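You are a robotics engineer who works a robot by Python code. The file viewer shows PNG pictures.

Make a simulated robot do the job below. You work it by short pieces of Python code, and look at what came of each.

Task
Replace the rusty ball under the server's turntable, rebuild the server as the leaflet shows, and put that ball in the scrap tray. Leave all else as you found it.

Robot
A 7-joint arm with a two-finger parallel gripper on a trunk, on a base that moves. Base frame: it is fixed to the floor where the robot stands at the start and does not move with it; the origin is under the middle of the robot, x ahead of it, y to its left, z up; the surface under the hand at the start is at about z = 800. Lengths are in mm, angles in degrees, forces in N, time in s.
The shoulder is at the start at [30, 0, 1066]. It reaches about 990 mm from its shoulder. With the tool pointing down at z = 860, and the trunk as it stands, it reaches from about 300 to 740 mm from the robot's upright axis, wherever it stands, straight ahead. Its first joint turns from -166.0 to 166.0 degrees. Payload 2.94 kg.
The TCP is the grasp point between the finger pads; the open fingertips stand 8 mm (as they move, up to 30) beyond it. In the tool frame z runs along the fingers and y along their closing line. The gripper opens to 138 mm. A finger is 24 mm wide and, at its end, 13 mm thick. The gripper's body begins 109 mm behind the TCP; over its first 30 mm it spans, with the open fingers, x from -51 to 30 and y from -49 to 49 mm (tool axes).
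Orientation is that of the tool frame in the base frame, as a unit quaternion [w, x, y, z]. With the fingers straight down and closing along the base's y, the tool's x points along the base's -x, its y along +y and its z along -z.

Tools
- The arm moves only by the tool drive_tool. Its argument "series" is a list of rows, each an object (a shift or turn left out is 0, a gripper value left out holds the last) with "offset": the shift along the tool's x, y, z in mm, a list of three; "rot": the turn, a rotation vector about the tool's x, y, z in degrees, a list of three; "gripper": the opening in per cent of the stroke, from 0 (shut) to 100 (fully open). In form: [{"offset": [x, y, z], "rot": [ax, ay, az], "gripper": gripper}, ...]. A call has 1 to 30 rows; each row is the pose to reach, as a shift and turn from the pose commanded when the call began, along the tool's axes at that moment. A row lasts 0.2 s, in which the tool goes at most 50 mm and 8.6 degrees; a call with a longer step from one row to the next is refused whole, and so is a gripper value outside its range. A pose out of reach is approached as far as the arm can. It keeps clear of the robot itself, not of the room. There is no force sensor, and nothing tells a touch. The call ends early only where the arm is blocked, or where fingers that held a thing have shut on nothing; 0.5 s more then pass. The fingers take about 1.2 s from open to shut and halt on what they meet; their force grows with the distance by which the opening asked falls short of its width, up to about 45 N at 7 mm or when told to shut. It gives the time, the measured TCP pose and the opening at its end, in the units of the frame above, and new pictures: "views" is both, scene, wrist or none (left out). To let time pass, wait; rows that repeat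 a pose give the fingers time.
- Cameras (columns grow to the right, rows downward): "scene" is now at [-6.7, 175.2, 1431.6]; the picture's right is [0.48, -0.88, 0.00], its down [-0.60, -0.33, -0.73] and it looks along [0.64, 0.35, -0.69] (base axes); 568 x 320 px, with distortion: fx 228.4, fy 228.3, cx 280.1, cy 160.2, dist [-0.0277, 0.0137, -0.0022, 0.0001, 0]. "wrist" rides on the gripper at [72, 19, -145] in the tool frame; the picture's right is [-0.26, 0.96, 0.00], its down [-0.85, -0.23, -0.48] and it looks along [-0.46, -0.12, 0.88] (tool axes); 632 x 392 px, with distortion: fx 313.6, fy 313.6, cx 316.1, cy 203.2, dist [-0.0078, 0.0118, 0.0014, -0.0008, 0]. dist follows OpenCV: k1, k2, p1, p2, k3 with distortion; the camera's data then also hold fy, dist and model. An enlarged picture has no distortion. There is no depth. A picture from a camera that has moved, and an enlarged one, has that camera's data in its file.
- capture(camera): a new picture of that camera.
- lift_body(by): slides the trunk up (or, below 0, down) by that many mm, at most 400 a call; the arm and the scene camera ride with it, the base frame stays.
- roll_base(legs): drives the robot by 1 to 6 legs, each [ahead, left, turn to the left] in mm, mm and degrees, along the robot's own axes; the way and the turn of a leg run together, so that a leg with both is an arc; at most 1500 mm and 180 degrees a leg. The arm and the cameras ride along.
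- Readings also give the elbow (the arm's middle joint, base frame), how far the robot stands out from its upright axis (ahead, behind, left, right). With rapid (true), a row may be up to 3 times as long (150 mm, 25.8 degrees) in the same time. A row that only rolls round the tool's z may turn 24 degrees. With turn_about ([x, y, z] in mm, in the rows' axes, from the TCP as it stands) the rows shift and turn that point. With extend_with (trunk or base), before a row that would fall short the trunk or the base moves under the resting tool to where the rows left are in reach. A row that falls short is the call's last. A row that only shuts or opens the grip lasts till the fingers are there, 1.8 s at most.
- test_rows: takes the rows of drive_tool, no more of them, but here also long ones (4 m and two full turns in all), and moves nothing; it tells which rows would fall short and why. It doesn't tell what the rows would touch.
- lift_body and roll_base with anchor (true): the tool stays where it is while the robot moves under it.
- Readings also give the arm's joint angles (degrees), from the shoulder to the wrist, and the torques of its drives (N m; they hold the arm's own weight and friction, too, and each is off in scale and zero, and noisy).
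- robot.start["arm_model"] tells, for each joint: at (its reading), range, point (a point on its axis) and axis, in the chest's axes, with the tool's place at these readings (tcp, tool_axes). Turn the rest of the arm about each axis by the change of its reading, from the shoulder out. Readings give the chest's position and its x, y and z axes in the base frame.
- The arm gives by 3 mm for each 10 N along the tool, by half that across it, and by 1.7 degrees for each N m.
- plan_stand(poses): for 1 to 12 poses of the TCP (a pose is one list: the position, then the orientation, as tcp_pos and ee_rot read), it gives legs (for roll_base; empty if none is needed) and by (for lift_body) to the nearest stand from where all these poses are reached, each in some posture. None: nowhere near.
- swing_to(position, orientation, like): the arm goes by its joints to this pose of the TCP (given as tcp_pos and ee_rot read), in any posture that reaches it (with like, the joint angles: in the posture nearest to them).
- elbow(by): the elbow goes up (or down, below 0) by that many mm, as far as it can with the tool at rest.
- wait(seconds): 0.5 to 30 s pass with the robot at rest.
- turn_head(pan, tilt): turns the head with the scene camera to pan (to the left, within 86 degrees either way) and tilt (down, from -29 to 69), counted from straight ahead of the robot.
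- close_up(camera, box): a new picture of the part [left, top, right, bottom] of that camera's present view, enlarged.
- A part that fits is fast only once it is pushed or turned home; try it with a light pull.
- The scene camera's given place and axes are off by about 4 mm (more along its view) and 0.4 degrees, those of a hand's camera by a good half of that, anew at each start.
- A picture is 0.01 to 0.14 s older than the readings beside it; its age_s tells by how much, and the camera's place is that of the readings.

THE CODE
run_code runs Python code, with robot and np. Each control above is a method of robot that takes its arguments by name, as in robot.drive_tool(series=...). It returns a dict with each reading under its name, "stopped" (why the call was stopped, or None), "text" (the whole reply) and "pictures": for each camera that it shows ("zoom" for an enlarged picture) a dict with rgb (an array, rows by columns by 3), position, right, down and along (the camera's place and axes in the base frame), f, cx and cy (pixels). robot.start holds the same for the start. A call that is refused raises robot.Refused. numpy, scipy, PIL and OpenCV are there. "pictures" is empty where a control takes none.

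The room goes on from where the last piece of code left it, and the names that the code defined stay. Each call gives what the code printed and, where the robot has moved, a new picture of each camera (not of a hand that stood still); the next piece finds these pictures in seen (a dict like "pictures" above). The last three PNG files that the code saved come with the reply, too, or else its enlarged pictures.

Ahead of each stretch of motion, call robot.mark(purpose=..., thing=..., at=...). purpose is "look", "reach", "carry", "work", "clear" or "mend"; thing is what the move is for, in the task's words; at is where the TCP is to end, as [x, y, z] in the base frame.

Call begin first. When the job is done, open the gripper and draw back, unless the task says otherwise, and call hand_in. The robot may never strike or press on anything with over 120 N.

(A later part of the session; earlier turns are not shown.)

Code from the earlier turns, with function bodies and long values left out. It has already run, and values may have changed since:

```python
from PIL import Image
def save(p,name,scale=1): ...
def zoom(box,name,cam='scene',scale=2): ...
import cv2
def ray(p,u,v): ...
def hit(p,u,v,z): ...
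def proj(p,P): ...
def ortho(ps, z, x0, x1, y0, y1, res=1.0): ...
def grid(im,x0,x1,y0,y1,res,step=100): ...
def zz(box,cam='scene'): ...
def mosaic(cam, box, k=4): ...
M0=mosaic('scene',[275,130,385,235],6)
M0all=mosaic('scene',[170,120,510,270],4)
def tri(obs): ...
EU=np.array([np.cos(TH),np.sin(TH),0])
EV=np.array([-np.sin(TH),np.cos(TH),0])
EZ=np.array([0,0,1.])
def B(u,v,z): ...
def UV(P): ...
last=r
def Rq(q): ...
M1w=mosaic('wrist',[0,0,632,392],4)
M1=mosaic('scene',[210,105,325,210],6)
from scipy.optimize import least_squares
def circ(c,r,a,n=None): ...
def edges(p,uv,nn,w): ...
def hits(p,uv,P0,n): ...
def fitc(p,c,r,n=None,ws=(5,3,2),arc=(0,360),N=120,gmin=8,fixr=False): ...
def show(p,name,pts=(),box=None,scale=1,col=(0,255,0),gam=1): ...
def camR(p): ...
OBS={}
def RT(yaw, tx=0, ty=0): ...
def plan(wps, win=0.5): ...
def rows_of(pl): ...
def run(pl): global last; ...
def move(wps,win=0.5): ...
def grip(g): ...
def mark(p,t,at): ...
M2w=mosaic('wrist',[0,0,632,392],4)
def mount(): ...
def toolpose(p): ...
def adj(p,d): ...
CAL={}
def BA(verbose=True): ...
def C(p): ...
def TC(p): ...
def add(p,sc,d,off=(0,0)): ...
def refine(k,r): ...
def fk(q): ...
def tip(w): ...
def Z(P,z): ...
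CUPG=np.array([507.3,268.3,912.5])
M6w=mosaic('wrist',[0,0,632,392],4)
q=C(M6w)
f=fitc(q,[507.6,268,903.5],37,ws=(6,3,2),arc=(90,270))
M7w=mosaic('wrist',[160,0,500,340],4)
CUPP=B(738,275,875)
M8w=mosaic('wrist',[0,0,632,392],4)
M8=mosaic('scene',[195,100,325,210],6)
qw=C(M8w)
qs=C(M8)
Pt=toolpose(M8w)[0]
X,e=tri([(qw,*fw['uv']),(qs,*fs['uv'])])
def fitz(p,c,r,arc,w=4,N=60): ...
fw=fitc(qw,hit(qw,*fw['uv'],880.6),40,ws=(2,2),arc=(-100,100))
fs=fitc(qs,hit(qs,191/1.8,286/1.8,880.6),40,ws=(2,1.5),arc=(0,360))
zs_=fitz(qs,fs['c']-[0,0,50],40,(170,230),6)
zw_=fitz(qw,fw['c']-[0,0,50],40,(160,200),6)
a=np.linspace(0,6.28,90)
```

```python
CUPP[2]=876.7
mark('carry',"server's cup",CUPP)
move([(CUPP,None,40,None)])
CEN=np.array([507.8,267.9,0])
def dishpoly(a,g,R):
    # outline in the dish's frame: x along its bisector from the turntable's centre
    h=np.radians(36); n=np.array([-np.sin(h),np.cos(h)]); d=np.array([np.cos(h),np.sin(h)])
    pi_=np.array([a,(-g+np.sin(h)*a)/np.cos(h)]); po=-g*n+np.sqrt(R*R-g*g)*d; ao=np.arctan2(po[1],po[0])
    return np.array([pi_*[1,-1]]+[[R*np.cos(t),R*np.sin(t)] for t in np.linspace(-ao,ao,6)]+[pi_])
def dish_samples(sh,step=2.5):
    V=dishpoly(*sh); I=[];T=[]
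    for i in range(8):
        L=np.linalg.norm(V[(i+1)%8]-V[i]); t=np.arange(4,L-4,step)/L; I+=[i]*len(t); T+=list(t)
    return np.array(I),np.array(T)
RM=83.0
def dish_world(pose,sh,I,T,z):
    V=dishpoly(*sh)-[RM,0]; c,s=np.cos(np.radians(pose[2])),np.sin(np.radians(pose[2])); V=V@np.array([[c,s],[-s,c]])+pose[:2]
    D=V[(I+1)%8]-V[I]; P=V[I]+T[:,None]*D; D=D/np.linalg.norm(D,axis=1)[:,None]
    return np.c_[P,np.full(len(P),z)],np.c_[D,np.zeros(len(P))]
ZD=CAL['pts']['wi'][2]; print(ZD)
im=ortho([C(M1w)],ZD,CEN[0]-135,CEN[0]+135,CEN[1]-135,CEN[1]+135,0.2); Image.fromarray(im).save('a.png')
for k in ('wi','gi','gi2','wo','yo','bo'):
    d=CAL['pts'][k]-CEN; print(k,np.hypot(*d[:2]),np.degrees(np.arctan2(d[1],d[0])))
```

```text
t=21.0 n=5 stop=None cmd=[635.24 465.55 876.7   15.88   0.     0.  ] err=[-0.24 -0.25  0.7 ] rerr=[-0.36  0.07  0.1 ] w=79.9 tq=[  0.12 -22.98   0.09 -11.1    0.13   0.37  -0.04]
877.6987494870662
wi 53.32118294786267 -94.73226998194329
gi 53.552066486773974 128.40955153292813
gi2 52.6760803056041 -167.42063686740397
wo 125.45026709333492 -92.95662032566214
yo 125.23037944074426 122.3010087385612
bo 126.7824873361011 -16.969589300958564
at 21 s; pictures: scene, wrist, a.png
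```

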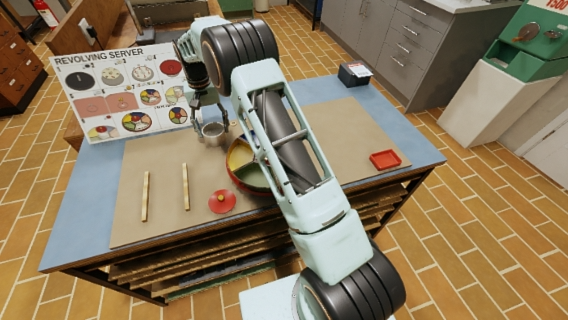

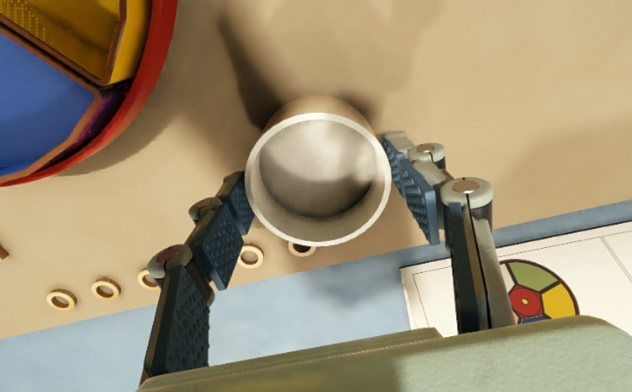

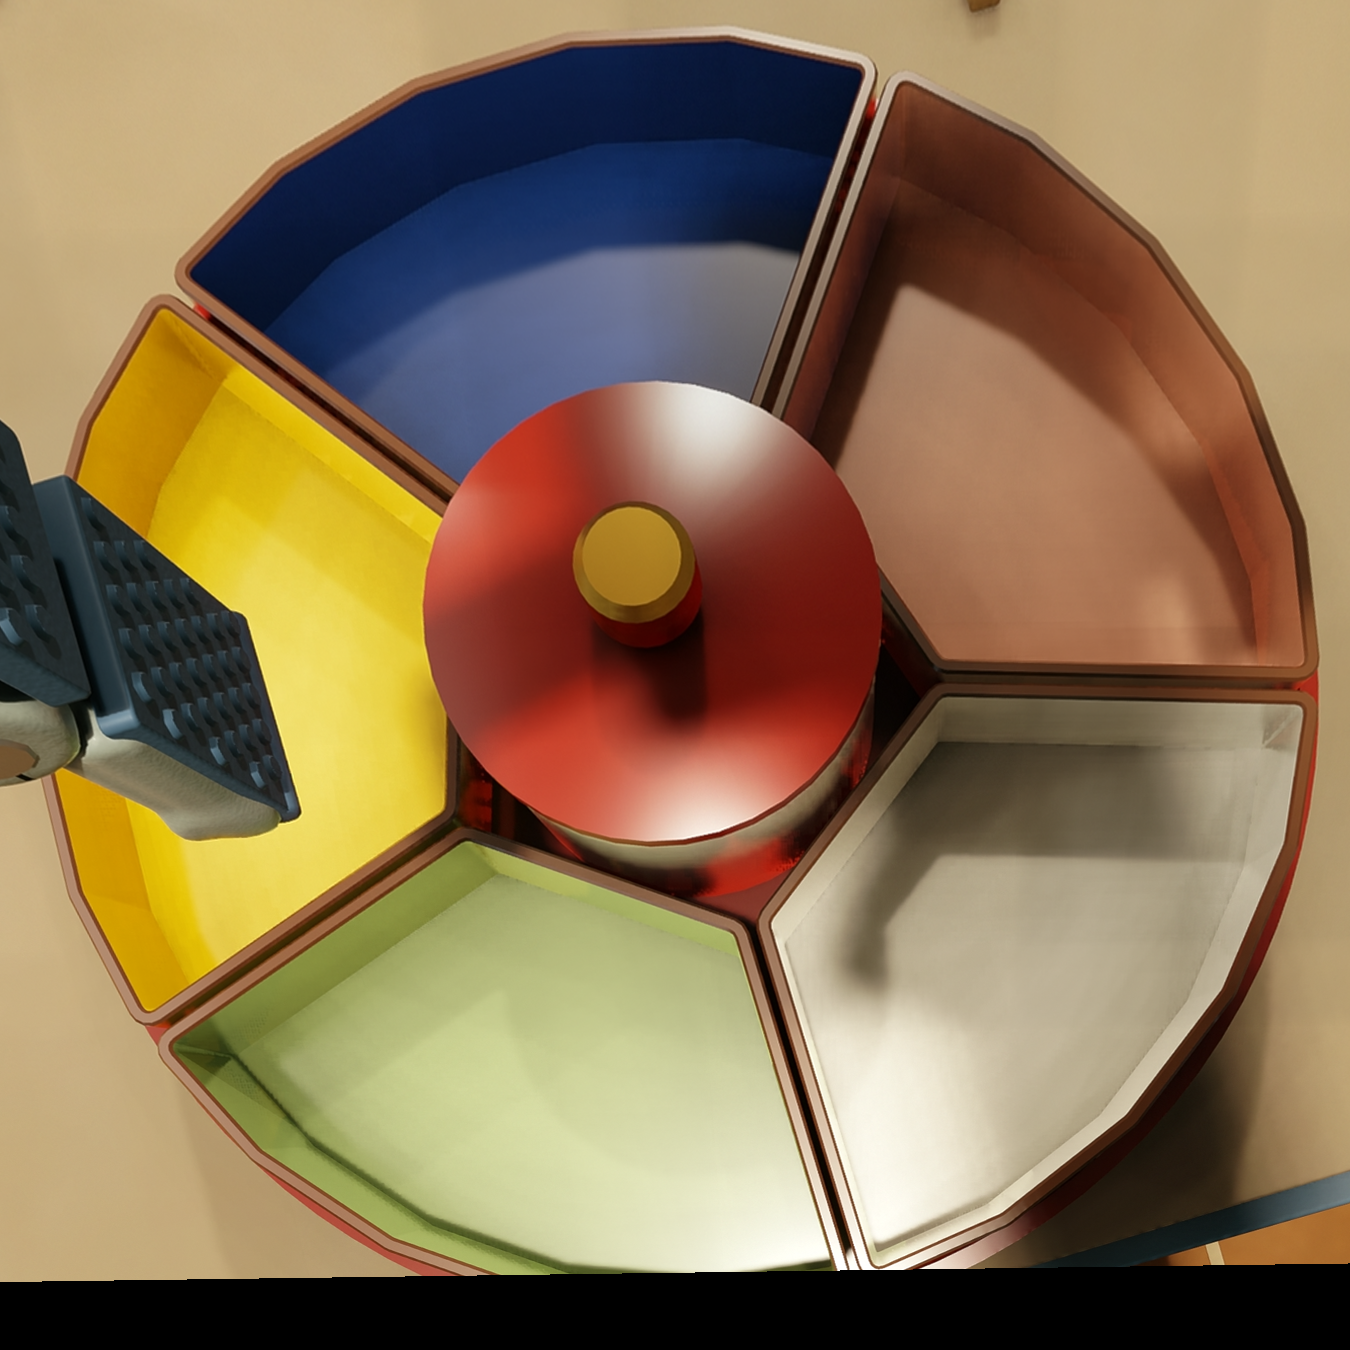

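```python
def fitdish(ps,pose,sh,z,ws=(1.5,0.9,0.6),free=False):
    pose=np.array(pose,float); sh=np.array(sh,float); I,T=dish_samples(sh)
    for w in ws:
        data=[]
        for p in ps:
            P,D=dish_world(pose,sh,I,T,z); uv=proj(p,P); t=proj(p,P+D*0.1)-uv; nn=np.stack([t[:,1],-t[:,0]],1); nn/=np.linalg.norm(nn,axis=1)[:,None]
            h,ww=p['rgb'].shape[:2]; px=p['f']/np.linalg.norm(P.mean(0)-p['position'])
            q,g=edges(p,uv,nn,max(1.5,round(w*px*4)/4)); m=(g>12)&(uv[:,0]>12)&(uv[:,0]<ww-12)&(uv[:,1]>12)&(uv[:,1]<h-12)
            data.append((m,hits(p,q[m],[0,0,z],EZ)))
        def f(x):
            P,D=dish_world(x[:3],x[3:] if free else sh,I,T,z); return np.concatenate([np.cross(Q-P[m],D[m])[:,2] for m,Q in data]+([(x[3:]-sh)*0.02] if free else []))
        s=least_squares(f,np.r_[pose,sh] if free else pose,loss='cauchy',f_scale=0.2); pose=s.x[:3]
        if free: sh=s.x[3:]
    return pose,sh,np.median(np.abs(s.fun)),len(s.fun)
ANG=dict(pink=-54.7,blue=17.3,yellow=89.3,green=161.3,white=233.3)
def dirv(a): return np.array([np.cos(np.radians(a)),np.sin(np.radians(a)),0])
SH=(44.5,4.2,126.6); DP={}
for k,a in ANG.items():
    p0=np.r_[(np.array([508.6,267.7,0])+RM*dirv(a))[:2],a]
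    o=fitdish([C(M1w),C(M2w)],p0,SH,ZD,free=True); print(k,o)
    o=fitdish([C(M1w),C(M2w)],p0,SH,ZD); DP[k]=o[0]; print('   ',o[0],o[2],'centre',o[0][:2]-RM*dirv(o[0][2])[:2])
I,T=dish_samples(SH)
show(M1w,'a.png',[proj(C(M1w),dish_world(DP[k],SH,I,T,ZD)[0]) for k in DP],box=(800,0,2060,1130))
# bench map
def bench(p,z,u0=380,u1=880,v0=-400,v1=640,res=0.8):
    U,V=np.meshgrid(np.arange(u1,u0,-res),np.arange(v1,v0,-res),indexing='ij'); P=U[...,None]*EU+V[...,None]*EV+z*EZ
    uv=proj(p,P).astype(np.float32); return cv2.remap(p['rgb'],uv[...,0],uv[...,1],cv2.INTER_CUBIC)
M0all.update(cam='s',view='s0')
Image.fromarray(grid(bench(C(M0all),815),380,880,-400,640,0.8,50)).save('b.png')
```

```text
code21:9: RuntimeWarning: invalid value encountered in sqrt
  pi_=np.array([a,(-g+np.sin(h)*a)/np.cos(h)]); po=-g*n+np.sqrt(R*R-g*g)*d; ao=np.arctan2(po[1],po[0])
pink (array([555.58, 200.73, -55.33]), array([ 46.51,   3.92, 127.42]), np.float64(0.07934182385395606), 203)
    [557.37 200.39 -55.29] 0.140091932081019 centre [510.1  268.61]
blue (array([591.98, 292.59,  17.17]), array([ 45.45,   1.2 , 123.49]), np.float64(0.11763780119710039), 174)
    [588.89 290.71  16.77] 0.2059674662279411 centre [509.42 266.77]
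yellow (array([510.45, 350.68,  88.75]), array([ 45.83,   3.94, 126.6 ]), np.float64(0.06288892864478211), 196)
    [510.33 350.56  88.82] 0.16866959113866936 centre [508.62 267.58]
green (array([435.52, 293.38, 160.76]), array([ 51.25,   6.96, 131.92]), np.float64(0.06233257918721741), 165)
    [431.31 295.34 161.55] 0.24437933722610028 centre [510.05 269.07]
white (array([458.51, 202.42, 232.72]), array([ 45.98,   4.05, 126.82]), np.float64(0.07190722434366137), 208)
    [458.54 202.34 232.72] 0.18435225818024512 centre [508.81 268.38]
at 21 s; pictures: a.png, b.png
```

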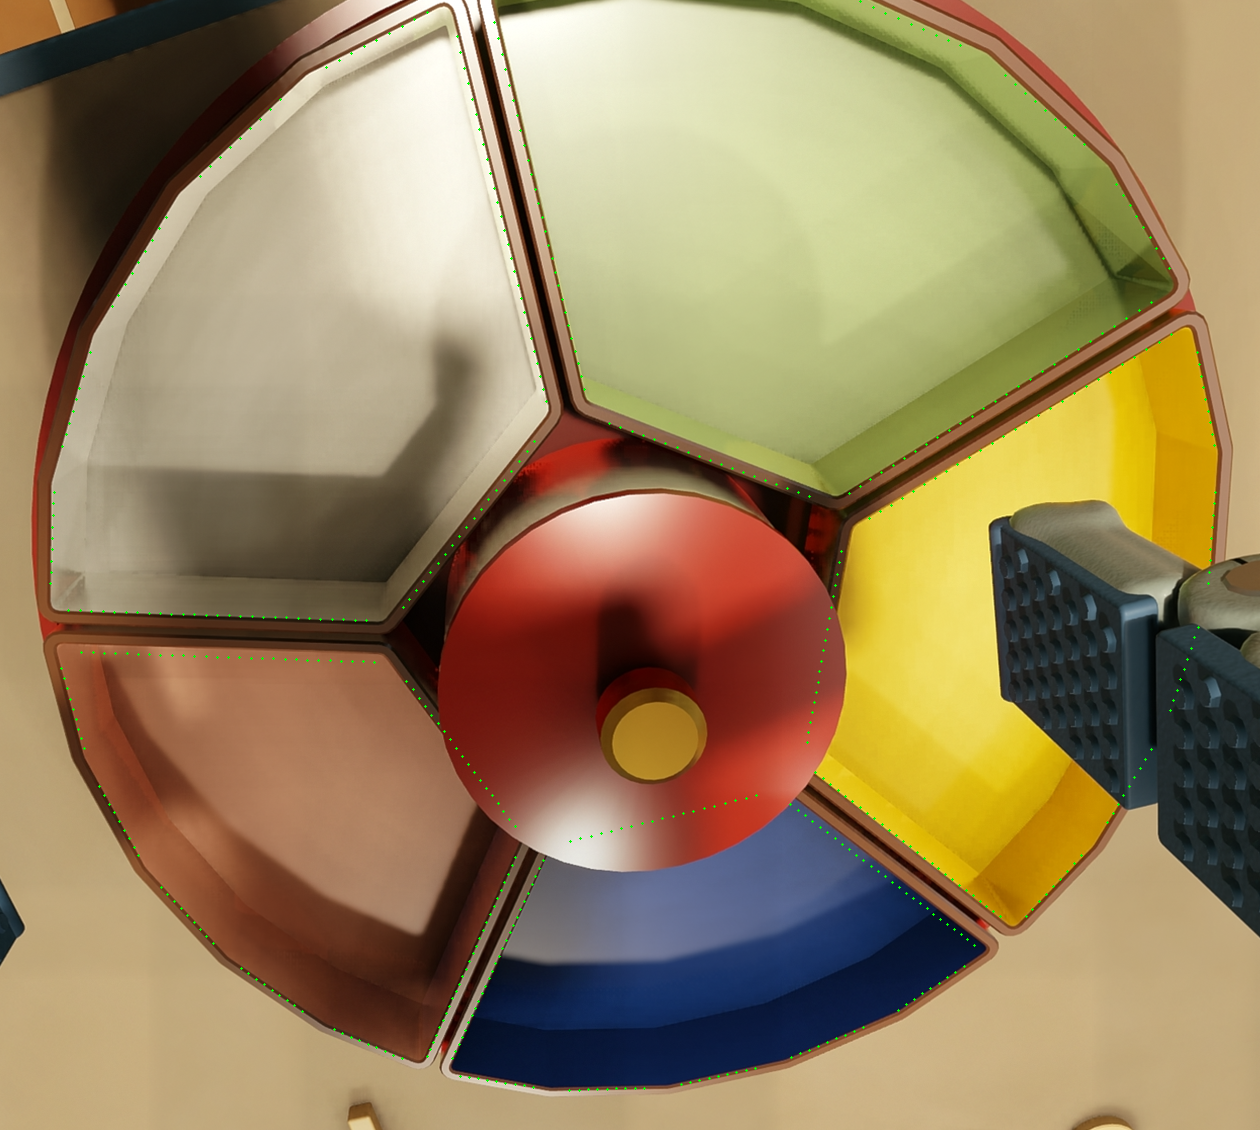

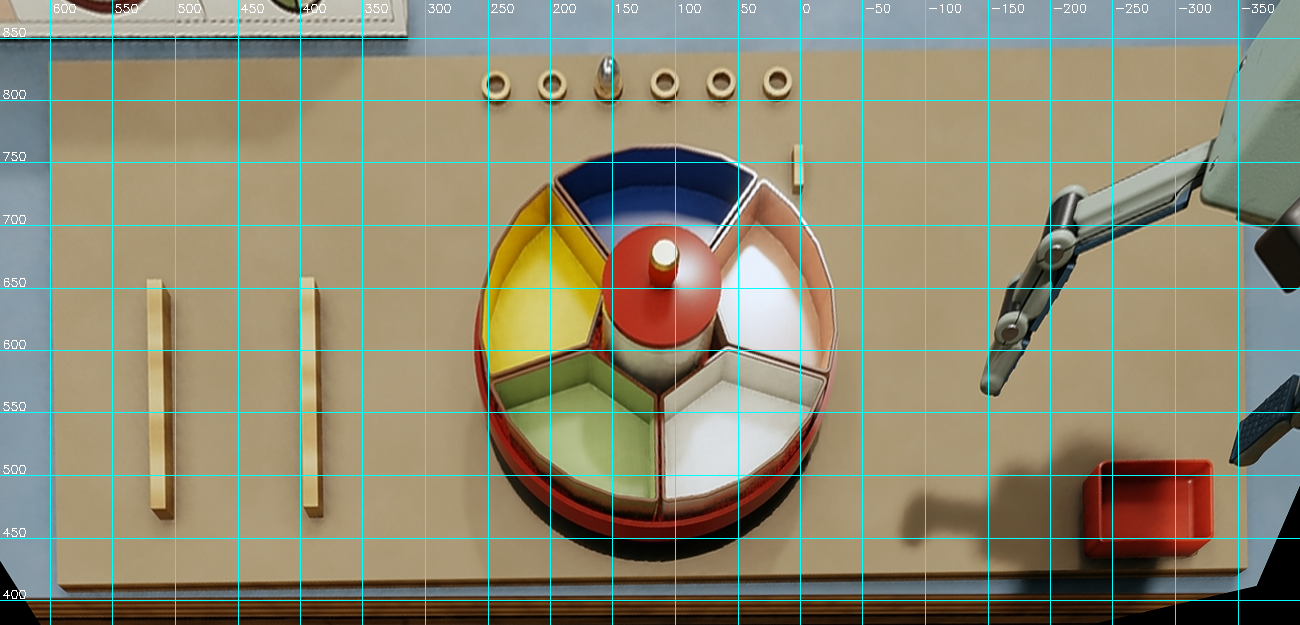

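```python
SH=(45.9,4.0,126.7); RM=85.85; CEN=np.array([508.5,268.0,0]); ANG=dict(pink=-55.3,blue=16.7,yellow=88.7,green=160.7,white=232.7)
o=[]
for p,arc in [(M1,(130,250)),(M0,(130,250))]:
    q=C(p)
    for z in (859,846):
        f=fitc(q,Z(CEN,z),135,ws=(4,2,1.5),arc=arc); print(z,f['c'],f['r'],f['res'])
a=np.linspace(0,6.28,200); q=C(M1)
show(M1,'a.png',[proj(q,circ(Z(CEN,859),135,a)),proj(q,circ(Z(CEN,846),135,a))],box=(80,250,620,600),scale=2.5,gam=0.7)
from scipy.optimize import minimize
DO=dishpoly(43.1,1.3,129.5)-[RM,0]
def box2(u0,u1,v0,v1): return np.array([[u0,v0],[u1,v0],[u1,v1],[u0,v1]],float)
FB=box2(-68,68,-13,13)
def place2(V,x): c,s=np.cos(np.radians(x[2])),np.sin(np.radians(x[2])); return V@np.array([[c,s],[-s,c]])+x[:2]
def sep(A,Bp):
    b=-1e9
    for X,Y in((A,Bp),(Bp,A)):
        E=np.roll(X,-1,0)-X; N=np.c_[E[:,1],-E[:,0]]/np.linalg.norm(E,axis=1)[:,None]; b=max(b,((Y@N.T).min(0)-(X*N).sum(1)).max())
    return b
fixed=[box2(432,500,-322,-224),box2(722,762,-3,8),UV(CEN)[:2]+137*np.c_[np.cos(np.linspace(0,6.283,24,endpoint=False)),np.sin(np.linspace(0,6.283,24,endpoint=False))]]
names=['yellow','white','pink','green','blue']; H=np.array([[*UV(CEN+RM*dirv(ANG[k]))[:2],ANG[k]-15.8] for k in names])
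def cons(x):
    x=x.reshape(5,3); D=[place2(DO,y) for y in x]; F=[place2(FB,y) for y in x]; c=[]
    for i in range(5):
        c+=[D[i][:,0].min()-432,D[i][:,1].min()+342,690-np.hypot(x[i,0]-96,x[i,1]-112)]
        for f in fixed: c+=[sep(D[i],f)-18,sep(F[i],f)-14]
        for j in range(5):
            if j>i: c.append(sep(D[i],D[j])-16)
            if j!=i: c.append(sep(F[i],D[j])-8)
    return np.array(c)
def cost(x): d=x.reshape(5,3)-H; return np.hypot(d[:,0],d[:,1]).sum()/100+((d[:,2]/50)**2).sum()
import time; rng=np.random.default_rng(0); best=None; t0=time.time()
seeds=np.array([[500,-100],[620,-90],[730,-110],[570,-240],[670,-250]])
while time.time()-t0<25:
    x0=np.c_[seeds[rng.permutation(5)]+rng.normal(0,10,(5,2)),H[:,2]]
    s=minimize(cost,x0.ravel(),constraints=dict(type='ineq',fun=cons),method='SLSQP',options=dict(maxiter=30))
    if cons(s.x).min()>-1.5 and (best is None or s.fun<best.fun): best=s
print(best and (best.fun,best.x.reshape(5,3),best.x.reshape(5,3)-H))
if best:
    im=bench(C(M0all),815)
    for y in best.x.reshape(5,3):
        for V in (DO,FB):
            P=place2(V,y); cv2.polylines(im,[np.c_[(640-P[:,1])/.8,(880-P[:,0])/.8].astype(np.int32)],True,(0,255,0),1)
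    Image.fromarray(im).save('b.png')
```

```text
859 [509.7  268.26 859.  ] 134.98091752388294 0.08540787832802721
846 [507.27 268.12 846.  ] 134.3758540821408 0.03391555361309884
859 [509.38 268.48 859.  ] 134.65517980776696 0.07723763832318298
846 [506.76 268.01 846.  ] 133.9925197856788 0.02879593031229888
(np.float64(13.796847224843129), array([[ 613.11,  -83.69,   67.51],
       [ 481.81,  -78.08,  201.79],
       [ 707.91, -206.85,  -68.67],
       [ 570.91, -231.44,  151.76],
       [ 753.12,  -98.48,   17.92]]), array([[  25.61, -285.17,   -5.39],
       [ -11.8 , -145.96,  -15.11],
       [ 117.84, -245.05,    2.43],
       [  78.89, -400.22,    6.86],
       [ 105.02, -219.24,   17.02]]))
at 21 s; pictures: a.png, b.png
```

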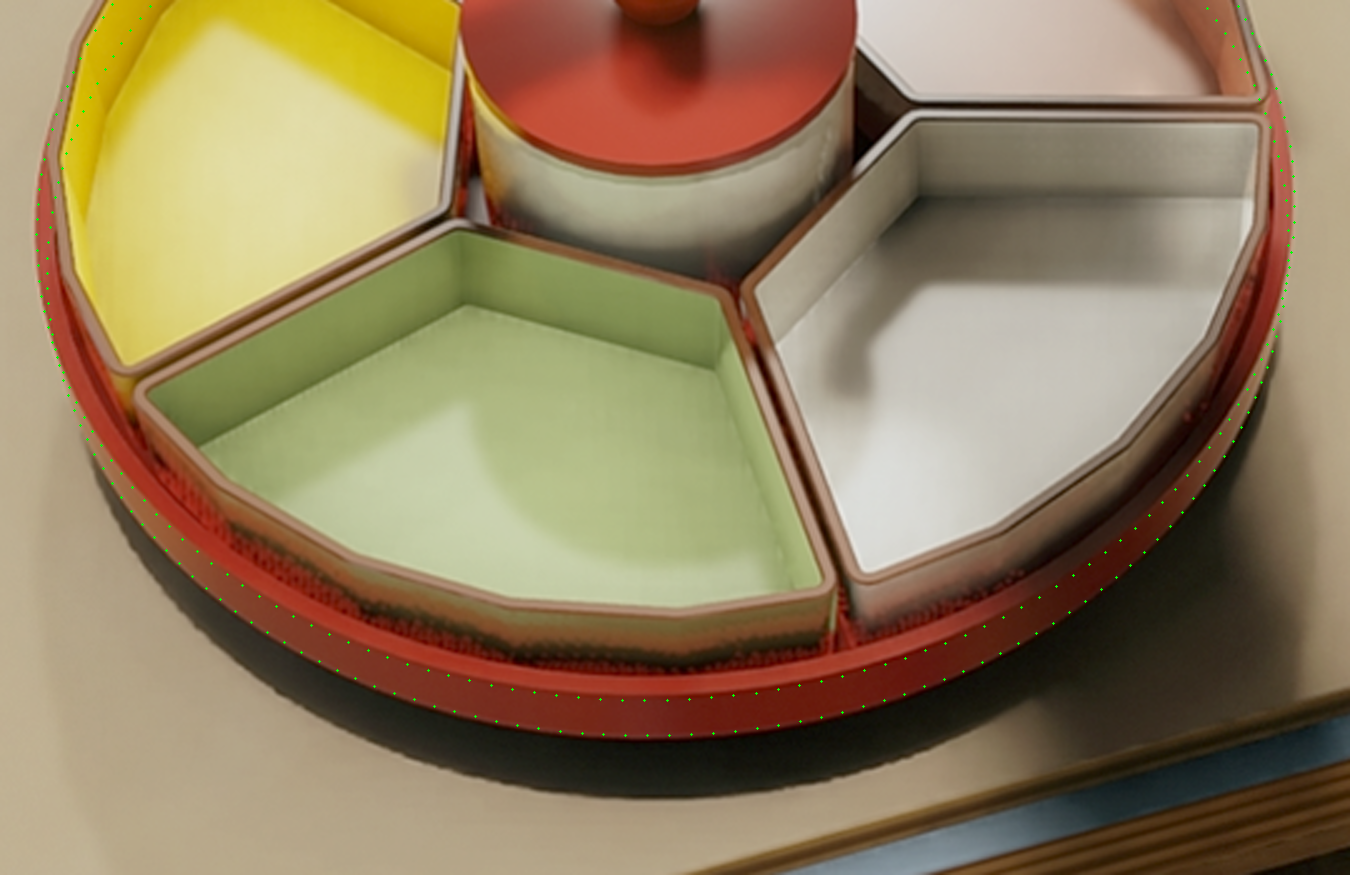

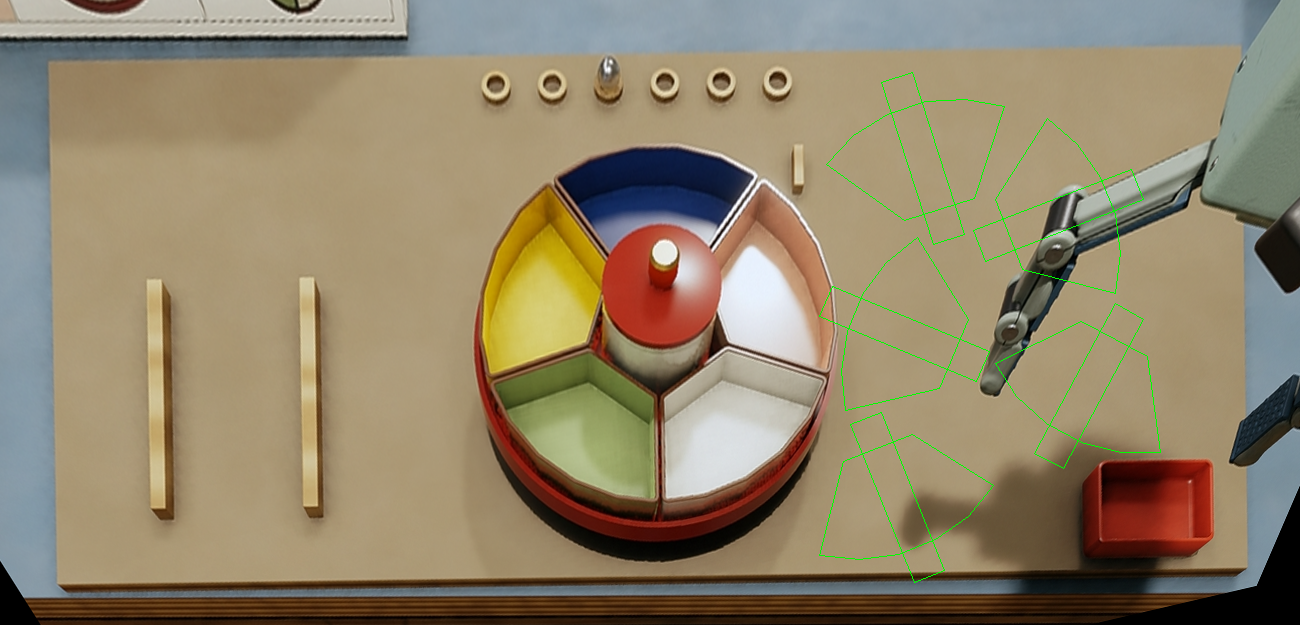

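```python
bx=best.x.reshape(5,3)+np.array([[0,-6,0],[2,-7,0],[0,-4,0],[3,-6,0],[0,-2,0]])
YAW=dict(green=ANG['green']-90,pink=ANG['pink']+90,yellow=ANG['yellow']-90,white=ANG['white']-270,blue=ANG['blue']-90)
PARK={k:(B(y[0],y[1],855.5),YAW[k]+y[2]-h[2]) for k,y,h in zip(names,bx,H)}
HOME={k:(Z(CEN+(RM-0.5)*dirv(ANG[k]),891.3),YAW[k]) for k in names}
print(PARK,HOME)
mark('clear',"server's cup",Z(CUPP,930)); grip(101)
P,y=HOME['green']; mark('reach','green dish',P)
move([(Z(CUPP,935),None,120,None),(Z(P,935),y,220,None),(Z(P,922),y,80,None)])
M9w=mosaic('wrist',[0,0,632,392],4); M9w.update(cam='w',view='w9'); show(M9w,'a.png',scale=0.6)
M9=mosaic('scene',[210,105,325,210],6); M9.update(cam='s',view='s1'); show(M9,'b.png',scale=1.5)
```

```text
{'yellow': (array([614.37,  80.64, 855.5 ]), np.float64(-6.690974035071733)), 'white': (array([488.69,  49.86, 855.5 ]), np.float64(-52.413456304715226)), 'pink': (array([738.58, -10.13, 855.5 ]), np.float64(37.1335384959451)), 'green': (array([616.87, -72.2 , 855.5 ]), np.float64(77.55785287922203)), 'blue': (array([752.02, 108.38, 855.5 ]), np.float64(-56.2795155215481))} {'yellow': (array([510.44, 353.33, 891.3 ]), -1.2999999999999972), 'white': (array([456.78, 200.11, 891.3 ]), -37.30000000000001), 'pink': (array([557.09, 197.83, 891.3 ]), 34.7), 'green': (array([427.95, 296.21, 891.3 ]), 70.69999999999999), 'blue': (array([590.25, 292.53, 891.3 ]), -73.3)}
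t=21.8 n=1 stop=None cmd=[635.24 465.55 876.7   15.88   0.     0.  ] err=[-0.24 -0.25  0.9 ] rerr=[-0.36  0.07  0.1 ] w=101.0 tq=[  0.13 -22.25  -0.13 -10.2    0.14   0.28  -0.09]
t=24.7 n=13 stop=None cmd=[427.95 296.21 922.    70.7    0.     0.  ] err=[1.95 0.39 1.4 ] rerr=[ 0.04 -0.25  0.08] w=101.0 tq=[  0.06 -10.19   0.11  -9.05   0.18   0.38  -0.03]
at 25 s; pictures: scene, wrist, a.png, b.png
```

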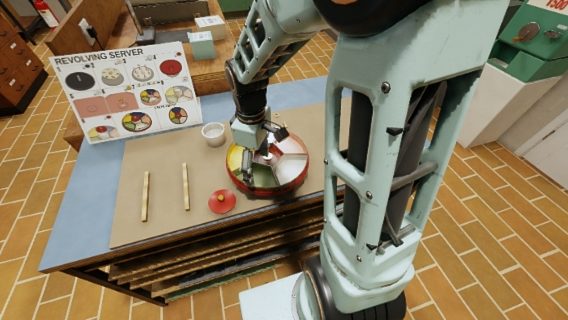

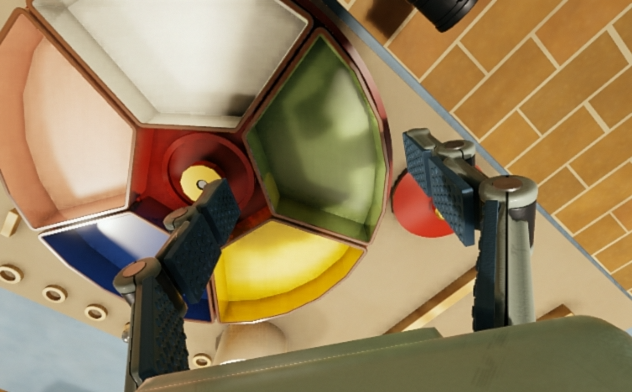

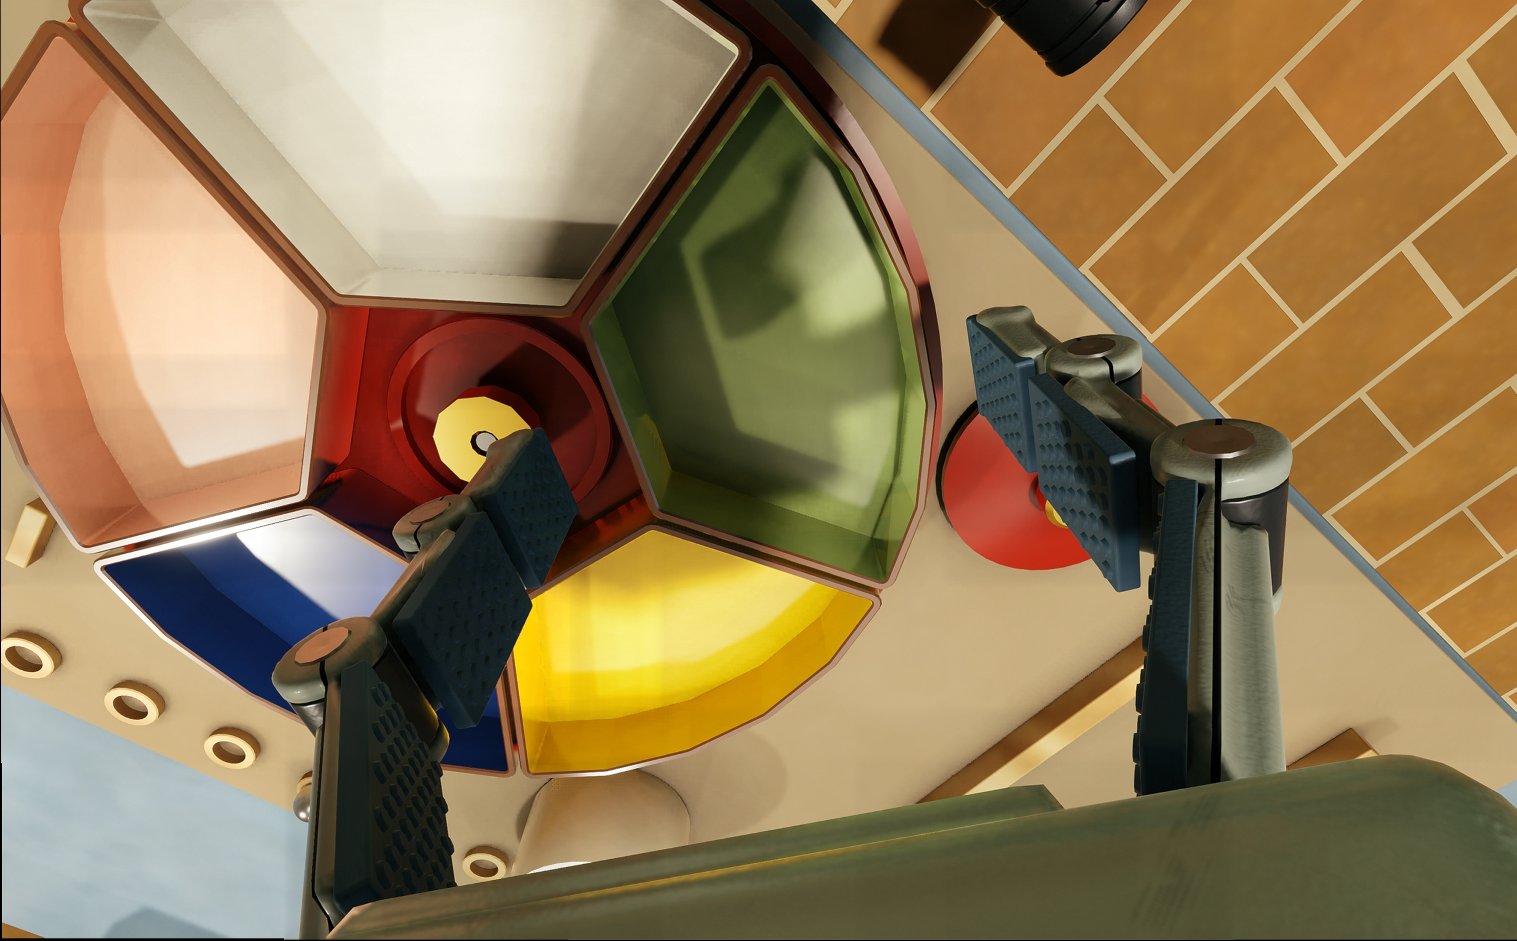

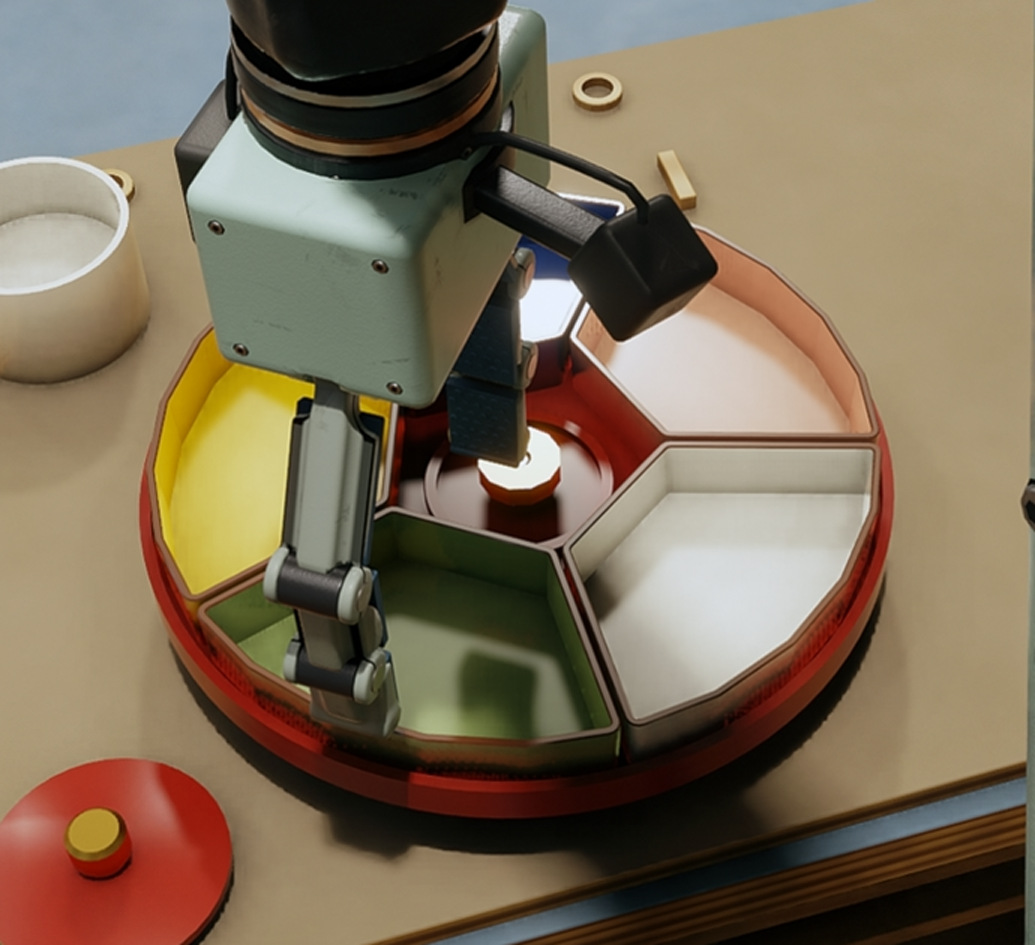

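```python
add(M9w,0.6,dict(wi=(343,294),gi2=(591,327),gi=(663,510),yo=(872,601),bo=(104,567),ring6=(29,657),ring5=(133,705),ring4=(231,751),ring1=(485,865)))
for k in ('ring4','ring5','ring6'): refine(k,7.3)
OBS['ring1'].pop()
BA(False); print(CAL['m'],CAL['vd']['w9']); print({k:CAL['pts'][k] for k in ('knob','wi','rbR','ring5')})
ZD=CAL['pts']['wi'][2]; q=C(M9w)
for k,a in ANG.items():
    o=fitdish([q],np.r_[(CEN+RM*dirv(a))[:2],a],SH,ZD); print(k,o[0],o[2],'centre',o[0][:2]-RM*dirv(o[0][2])[:2])
for z in (864,868,872): print(hit(q,485/.6,441/.6,z))
show(M9w,'a.png',box=(600,480,1080,920),scale=2,gam=0.6)
for z in (854,857,860):
    print(z,[np.linalg.norm((hit(q,u/.6,v/.6,z)-CEN)[:2]) for u,v in [(388,410),(401,410),(495,319),(495,332),(612,440)]],[np.linalg.norm((hit(C(M9),u/1.5,v/1.5,z)-CEN)[:2]) for u,v in [(424,482),(436,484),(611,480)]])
```

```text
ring4 [[-0.0, 0.0], [-0.0, -0.0], [0.0, 0.0], [0.0, 0.0], [-0.0, -0.0], [-4.1, 1.7]] 7.304414649002125
ring5 [[0.0, -0.0], [0.0, 0.0], [-0.0, 0.0], [-0.0, 0.0], [-0.0, 0.0], [-0.1, 0.0], [-4.5, 3.6]] 7.269222839086779
ring6 [[-0.0, 0.0], [-0.0, -0.0], [-0.0, -0.0], [-0.0, -0.0], [-0.0, -0.0], [0.4, 0.6]] 8.543617310634279
{'s': array([-0.04, -0.98,  1.94,  0.01,  0.13, -0.23]), 'w': array([-1.1 ,  1.04,  1.75, -0.01,  0.01, -0.14])} [ 0.18 -0.45 -0.39  0.01  0.01 -0.1 ]
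{'knob': array([508.88, 268.21, 926.94]), 'wi': array([503.7 , 214.92, 877.34]), 'rbR': array([344.98, 493.99, 814.64]), 'ring5': array([763.27, 281.54, 817.9 ])}
pink [558.9  198.07 -55.  ] 0.16104131578040287 centre [509.66 268.4 ]
blue [591.48 292.42  16.94] 0.18898118293338884 centre [509.35 267.41]
yellow [511.15 353.39  88.74] 0.2043889047748099 centre [509.26 267.56]
green [429.01 297.14 160.86] 0.05360505906190534 centre [510.11 268.99]
white [457.76 199.68 232.79] 0.045988543543414216 centre [509.68 268.06]
[510.65 267.08 864.  ]
[508.26 266.45 868.  ]
[505.88 265.81 872.  ]
854 [np.float64(34.664246004576384), np.float64(30.730549755368003), np.float64(33.77929498608223), np.float64(29.901910419953772), np.float64(33.784889270649245)] [np.float64(35.073198191927894), np.float64(30.70237734722598), np.float64(32.58861140106837)]
857 [np.float64(33.30454035272731), np.float64(29.461201184451976), np.float64(34.74930093746367), np.float64(30.919686675567537), np.float64(34.26800965031011)] [np.float64(34.81128722643744), np.float64(30.558499733441572), np.float64(32.65224617692278)]
860 [np.float64(32.016512723061346), np.float64(28.27520077159643), np.float64(35.74585762296029), np.float64(31.967766833260352), np.float64(34.81250591122835)] [np.float64(34.73835743549073), np.float64(30.629306223945637), np.float64(32.913869572213514)]
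at 25 s; pictures: a.png
```

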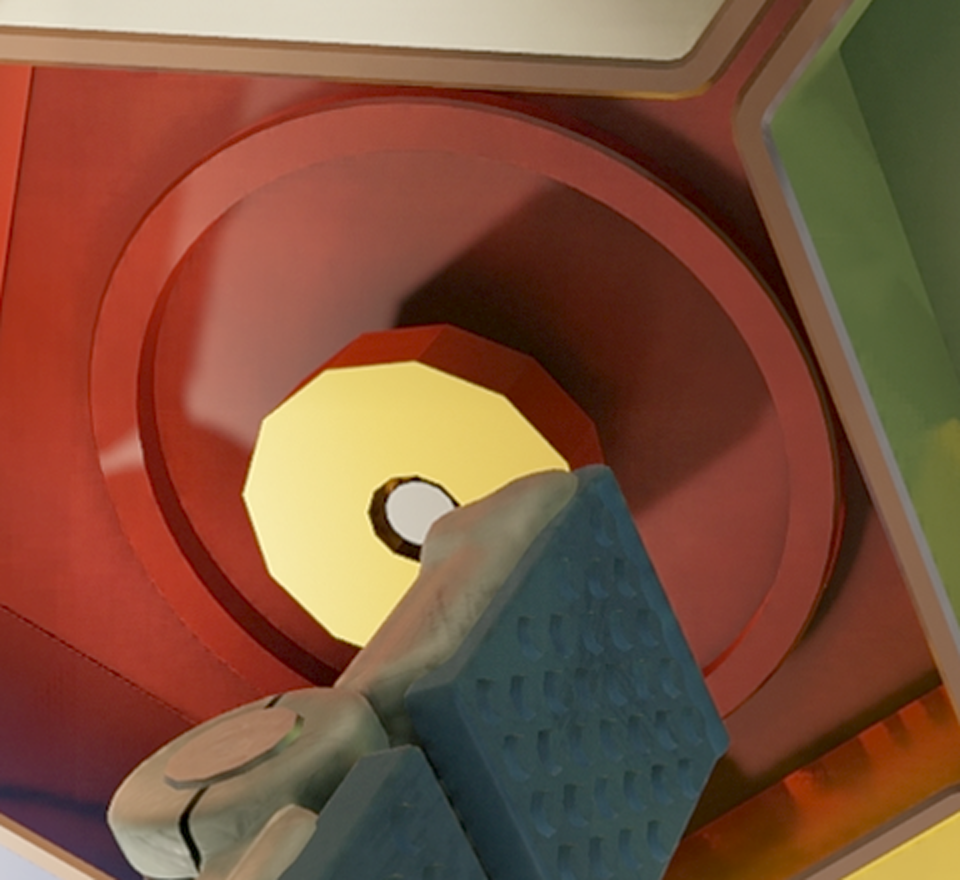

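```python
p,u,v=OBS['ring6'].pop(); OBS['ring6'].append((p,u-5,v+3)); refine('ring6',7.3); BA(False); print(CAL['m'],CAL['pts']['knob'])
CEN=np.array([509.3,268.1,0]); ANG=dict(pink=-55.2,blue=16.8,yellow=88.8,green=160.8,white=232.8)
HOME={k:(Z(CEN+(RM-0.3)*dirv(ANG[k]),891.0),YAW[k]+0.1) for k in names}
PIC={}
def wpic(name,box=(0,0,632,392),k=4):
    p=mosaic('wrist',list(box),k); p.update(cam='w',view=name); PIC[name]=p; return p
def spic(name,box=(210,105,325,210)):
    p=mosaic('scene',list(box),6); p.update(cam='s',view='s1'); PIC[name]=p; return p
def park_dish(k):
    P,y=HOME[k]; Q,y2=PARK[k]
    grip(79); assert 82<last['grip_width']<88
    wpic(k+'_grip',k=3)
    mark('carry',k+' dish',Q)
    move([(Z(P,915),y,60,None),(Z(P,942),y,100,None),(Z(Q,942),y2,220,None),(Z(Q,872),y2,130,None),(Q,y2,45,None)])
    return wpic(k+'_park',k=3)
P,y=HOME['green']; mark('reach','green dish',P)
move([(P+[-0.7,0,0],y,60,None)])
p=park_dish('green'); show(PIC['green_grip'],'a.png',scale=0.6); show(p,'b.png',scale=0.6)
```

```text
ring6 [[-0.0, -0.0], [0.0, -0.0], [0.0, 0.0], [0.0, 0.0], [0.0, 0.0], [-4.6, -0.8]] 7.330441046955006
{'s': array([-0.07, -0.51,  1.59,  0.05,  0.13, -0.23]), 'w': array([-1.22,  0.91,  1.36, -0.06,  0.03, -0.13])} [508.7  268.17 927.35]
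t=26.3 n=6 stop=None cmd=[427.81 296.23 891.    70.8    0.     0.  ] err=[ 0.69  0.37 -0.1 ] rerr=[-0.09 -0.07 -0.08] w=101.0 tq=[  0.26 -11.12  -0.03  -7.84   0.14   0.15  -0.09]
t=27.4 n=1 stop=None cmd=[427.81 296.23 891.    70.8    0.     0.  ] err=[0.69 0.37 0.1 ] rerr=[-0.09 -0.07 -0.08] w=85.7 tq=[  0.23 -11.05  -0.05  -7.9    0.16   0.3   -0.11]
t=31.7 n=20 stop=None cmd=[616.87 -72.2  855.5   77.56   0.     0.  ] err=[ 0.03 -0.6  -1.1 ] rerr=[-0.16  0.02  0.1 ] w=85.7 tq=[  0.47 -21.16   0.01  -9.76   0.16   0.18  -0.1 ]
at 32 s; pictures: scene, wrist, a.png, b.png
```

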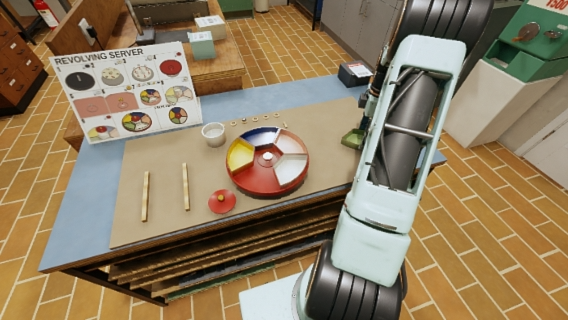

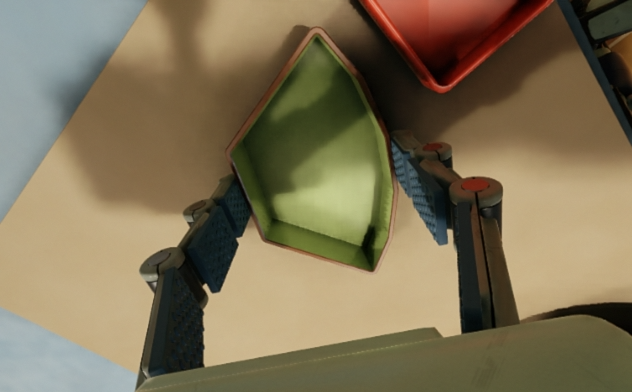

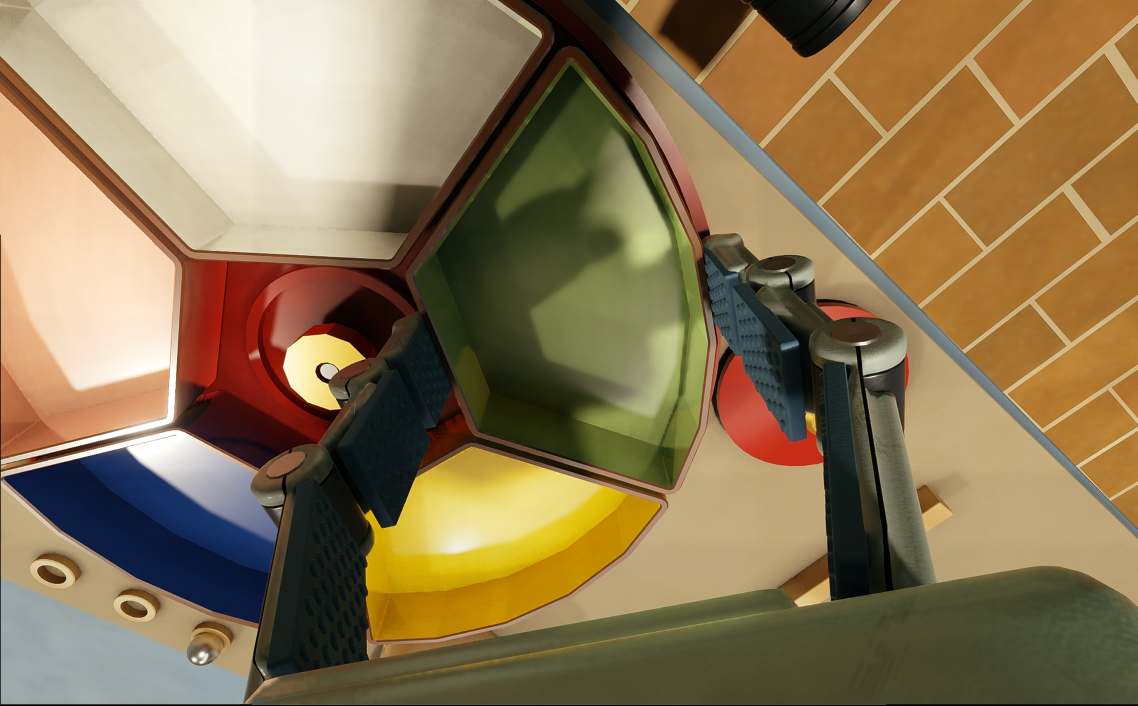

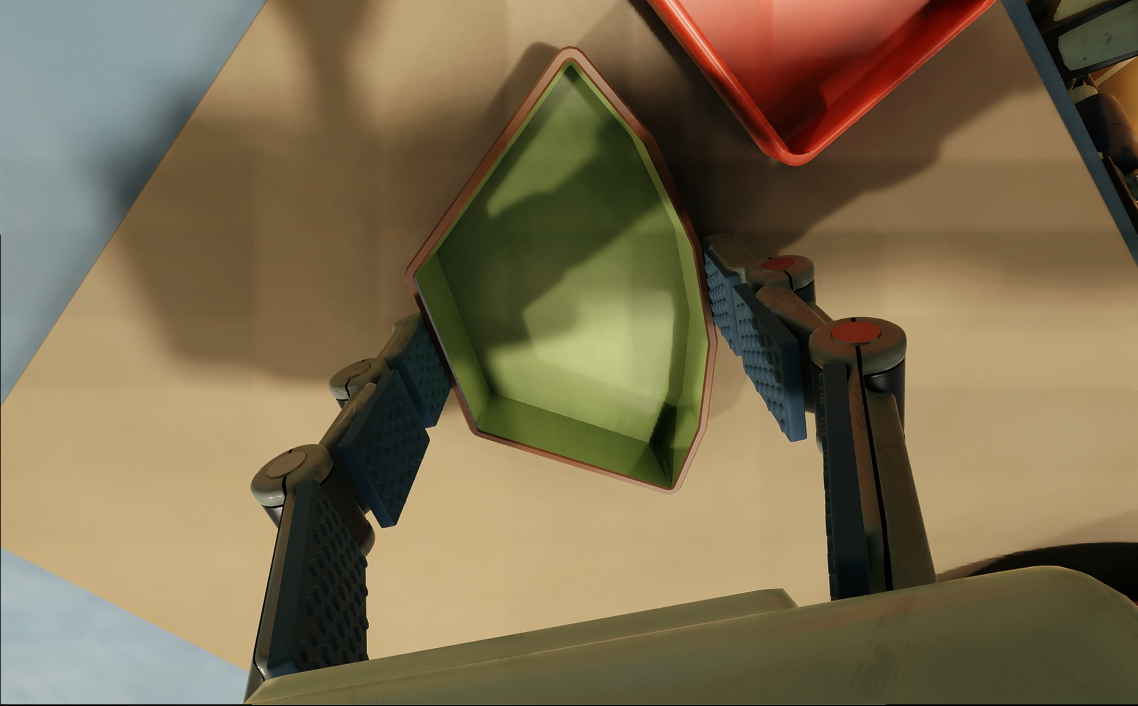

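```python
def dishpose(p,k,Pg,yaw,z): return fitdish([C(p)],np.r_[Pg[:2],ANG[k]+yaw-HOME[k][1]],SH,z,ws=(2.5,1.5,0.9,0.6))
def inhand(p,k,z=13.5):
    sg=1 if abs(((ANG[k]-HOME[k][1])+180)%360-180-90)<20 else -1
    best=None
    for zz_ in np.arange(z-3,z+3.1,0.5):
        o=fitdish([TC(p)],[0,0,90*sg],SH,zz_,ws=(2.5,1.5,0.9,0.6))
        if best is None or o[2]<best[2]: best=(o[0],zz_,o[2])
    return best
def release_and_reach(k,k2):
    Q,y=PARK[k]; mark('clear',k+' dish',Z(Q,915)); grip(101)
    p=wpic(k+'_rel',k=3); print(k,'in hand',inhand(PIC[k+'_grip'],k),inhand(PIC[k+'_park'],k),inhand(p,k))
    if k2:
        P,y2=HOME[k2]; mark('reach',k2+' dish',P)
        move([(Z(Q,885),y,90,None),(Z(Q,932),y,150,None),(Z(P,932),y2,220,None),(P,y2,60,None)])
        p=wpic(k2+'_pre',k=3); print(k2,'pre',inhand(p,k2)); show(p,'a.png',scale=0.6)
release_and_reach('green','pink')
```

```text
t=32.5 n=1 stop=None cmd=[616.87 -72.2  855.5   77.56   0.     0.  ] err=[ 0.43  0.1  -0.5 ] rerr=[-0.16  0.02  0.1 ] w=100.3 tq=[  0.28 -19.39  -0.39  -9.36   0.15   0.27  -0.07]
green in hand (array([-0.74,  0.23, 90.18]), np.float64(10.5), np.float64(0.07695393548889594)) (array([ 0.22, -0.17, 90.05]), np.float64(12.5), np.float64(0.060876967831679216)) (array([-0.5 , -0.31, 90.01]), np.float64(15.5), np.float64(0.08828617315774206))
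t=36.1 n=16 stop=None cmd=[558.12 197.85 891.    34.8    0.     0.  ] err=[-0.02 -0.25 -0.7 ] rerr=[0.   0.   0.22] w=100.3 tq=[ -0.15 -15.85  -0.48  -8.52   0.11   0.17  -0.02]
pink pre (array([ -3.3 ,   1.94, -89.51]), np.float64(15.0), np.float64(0.059388617347796435))
at 36 s; pictures: scene, wrist, a.png
```

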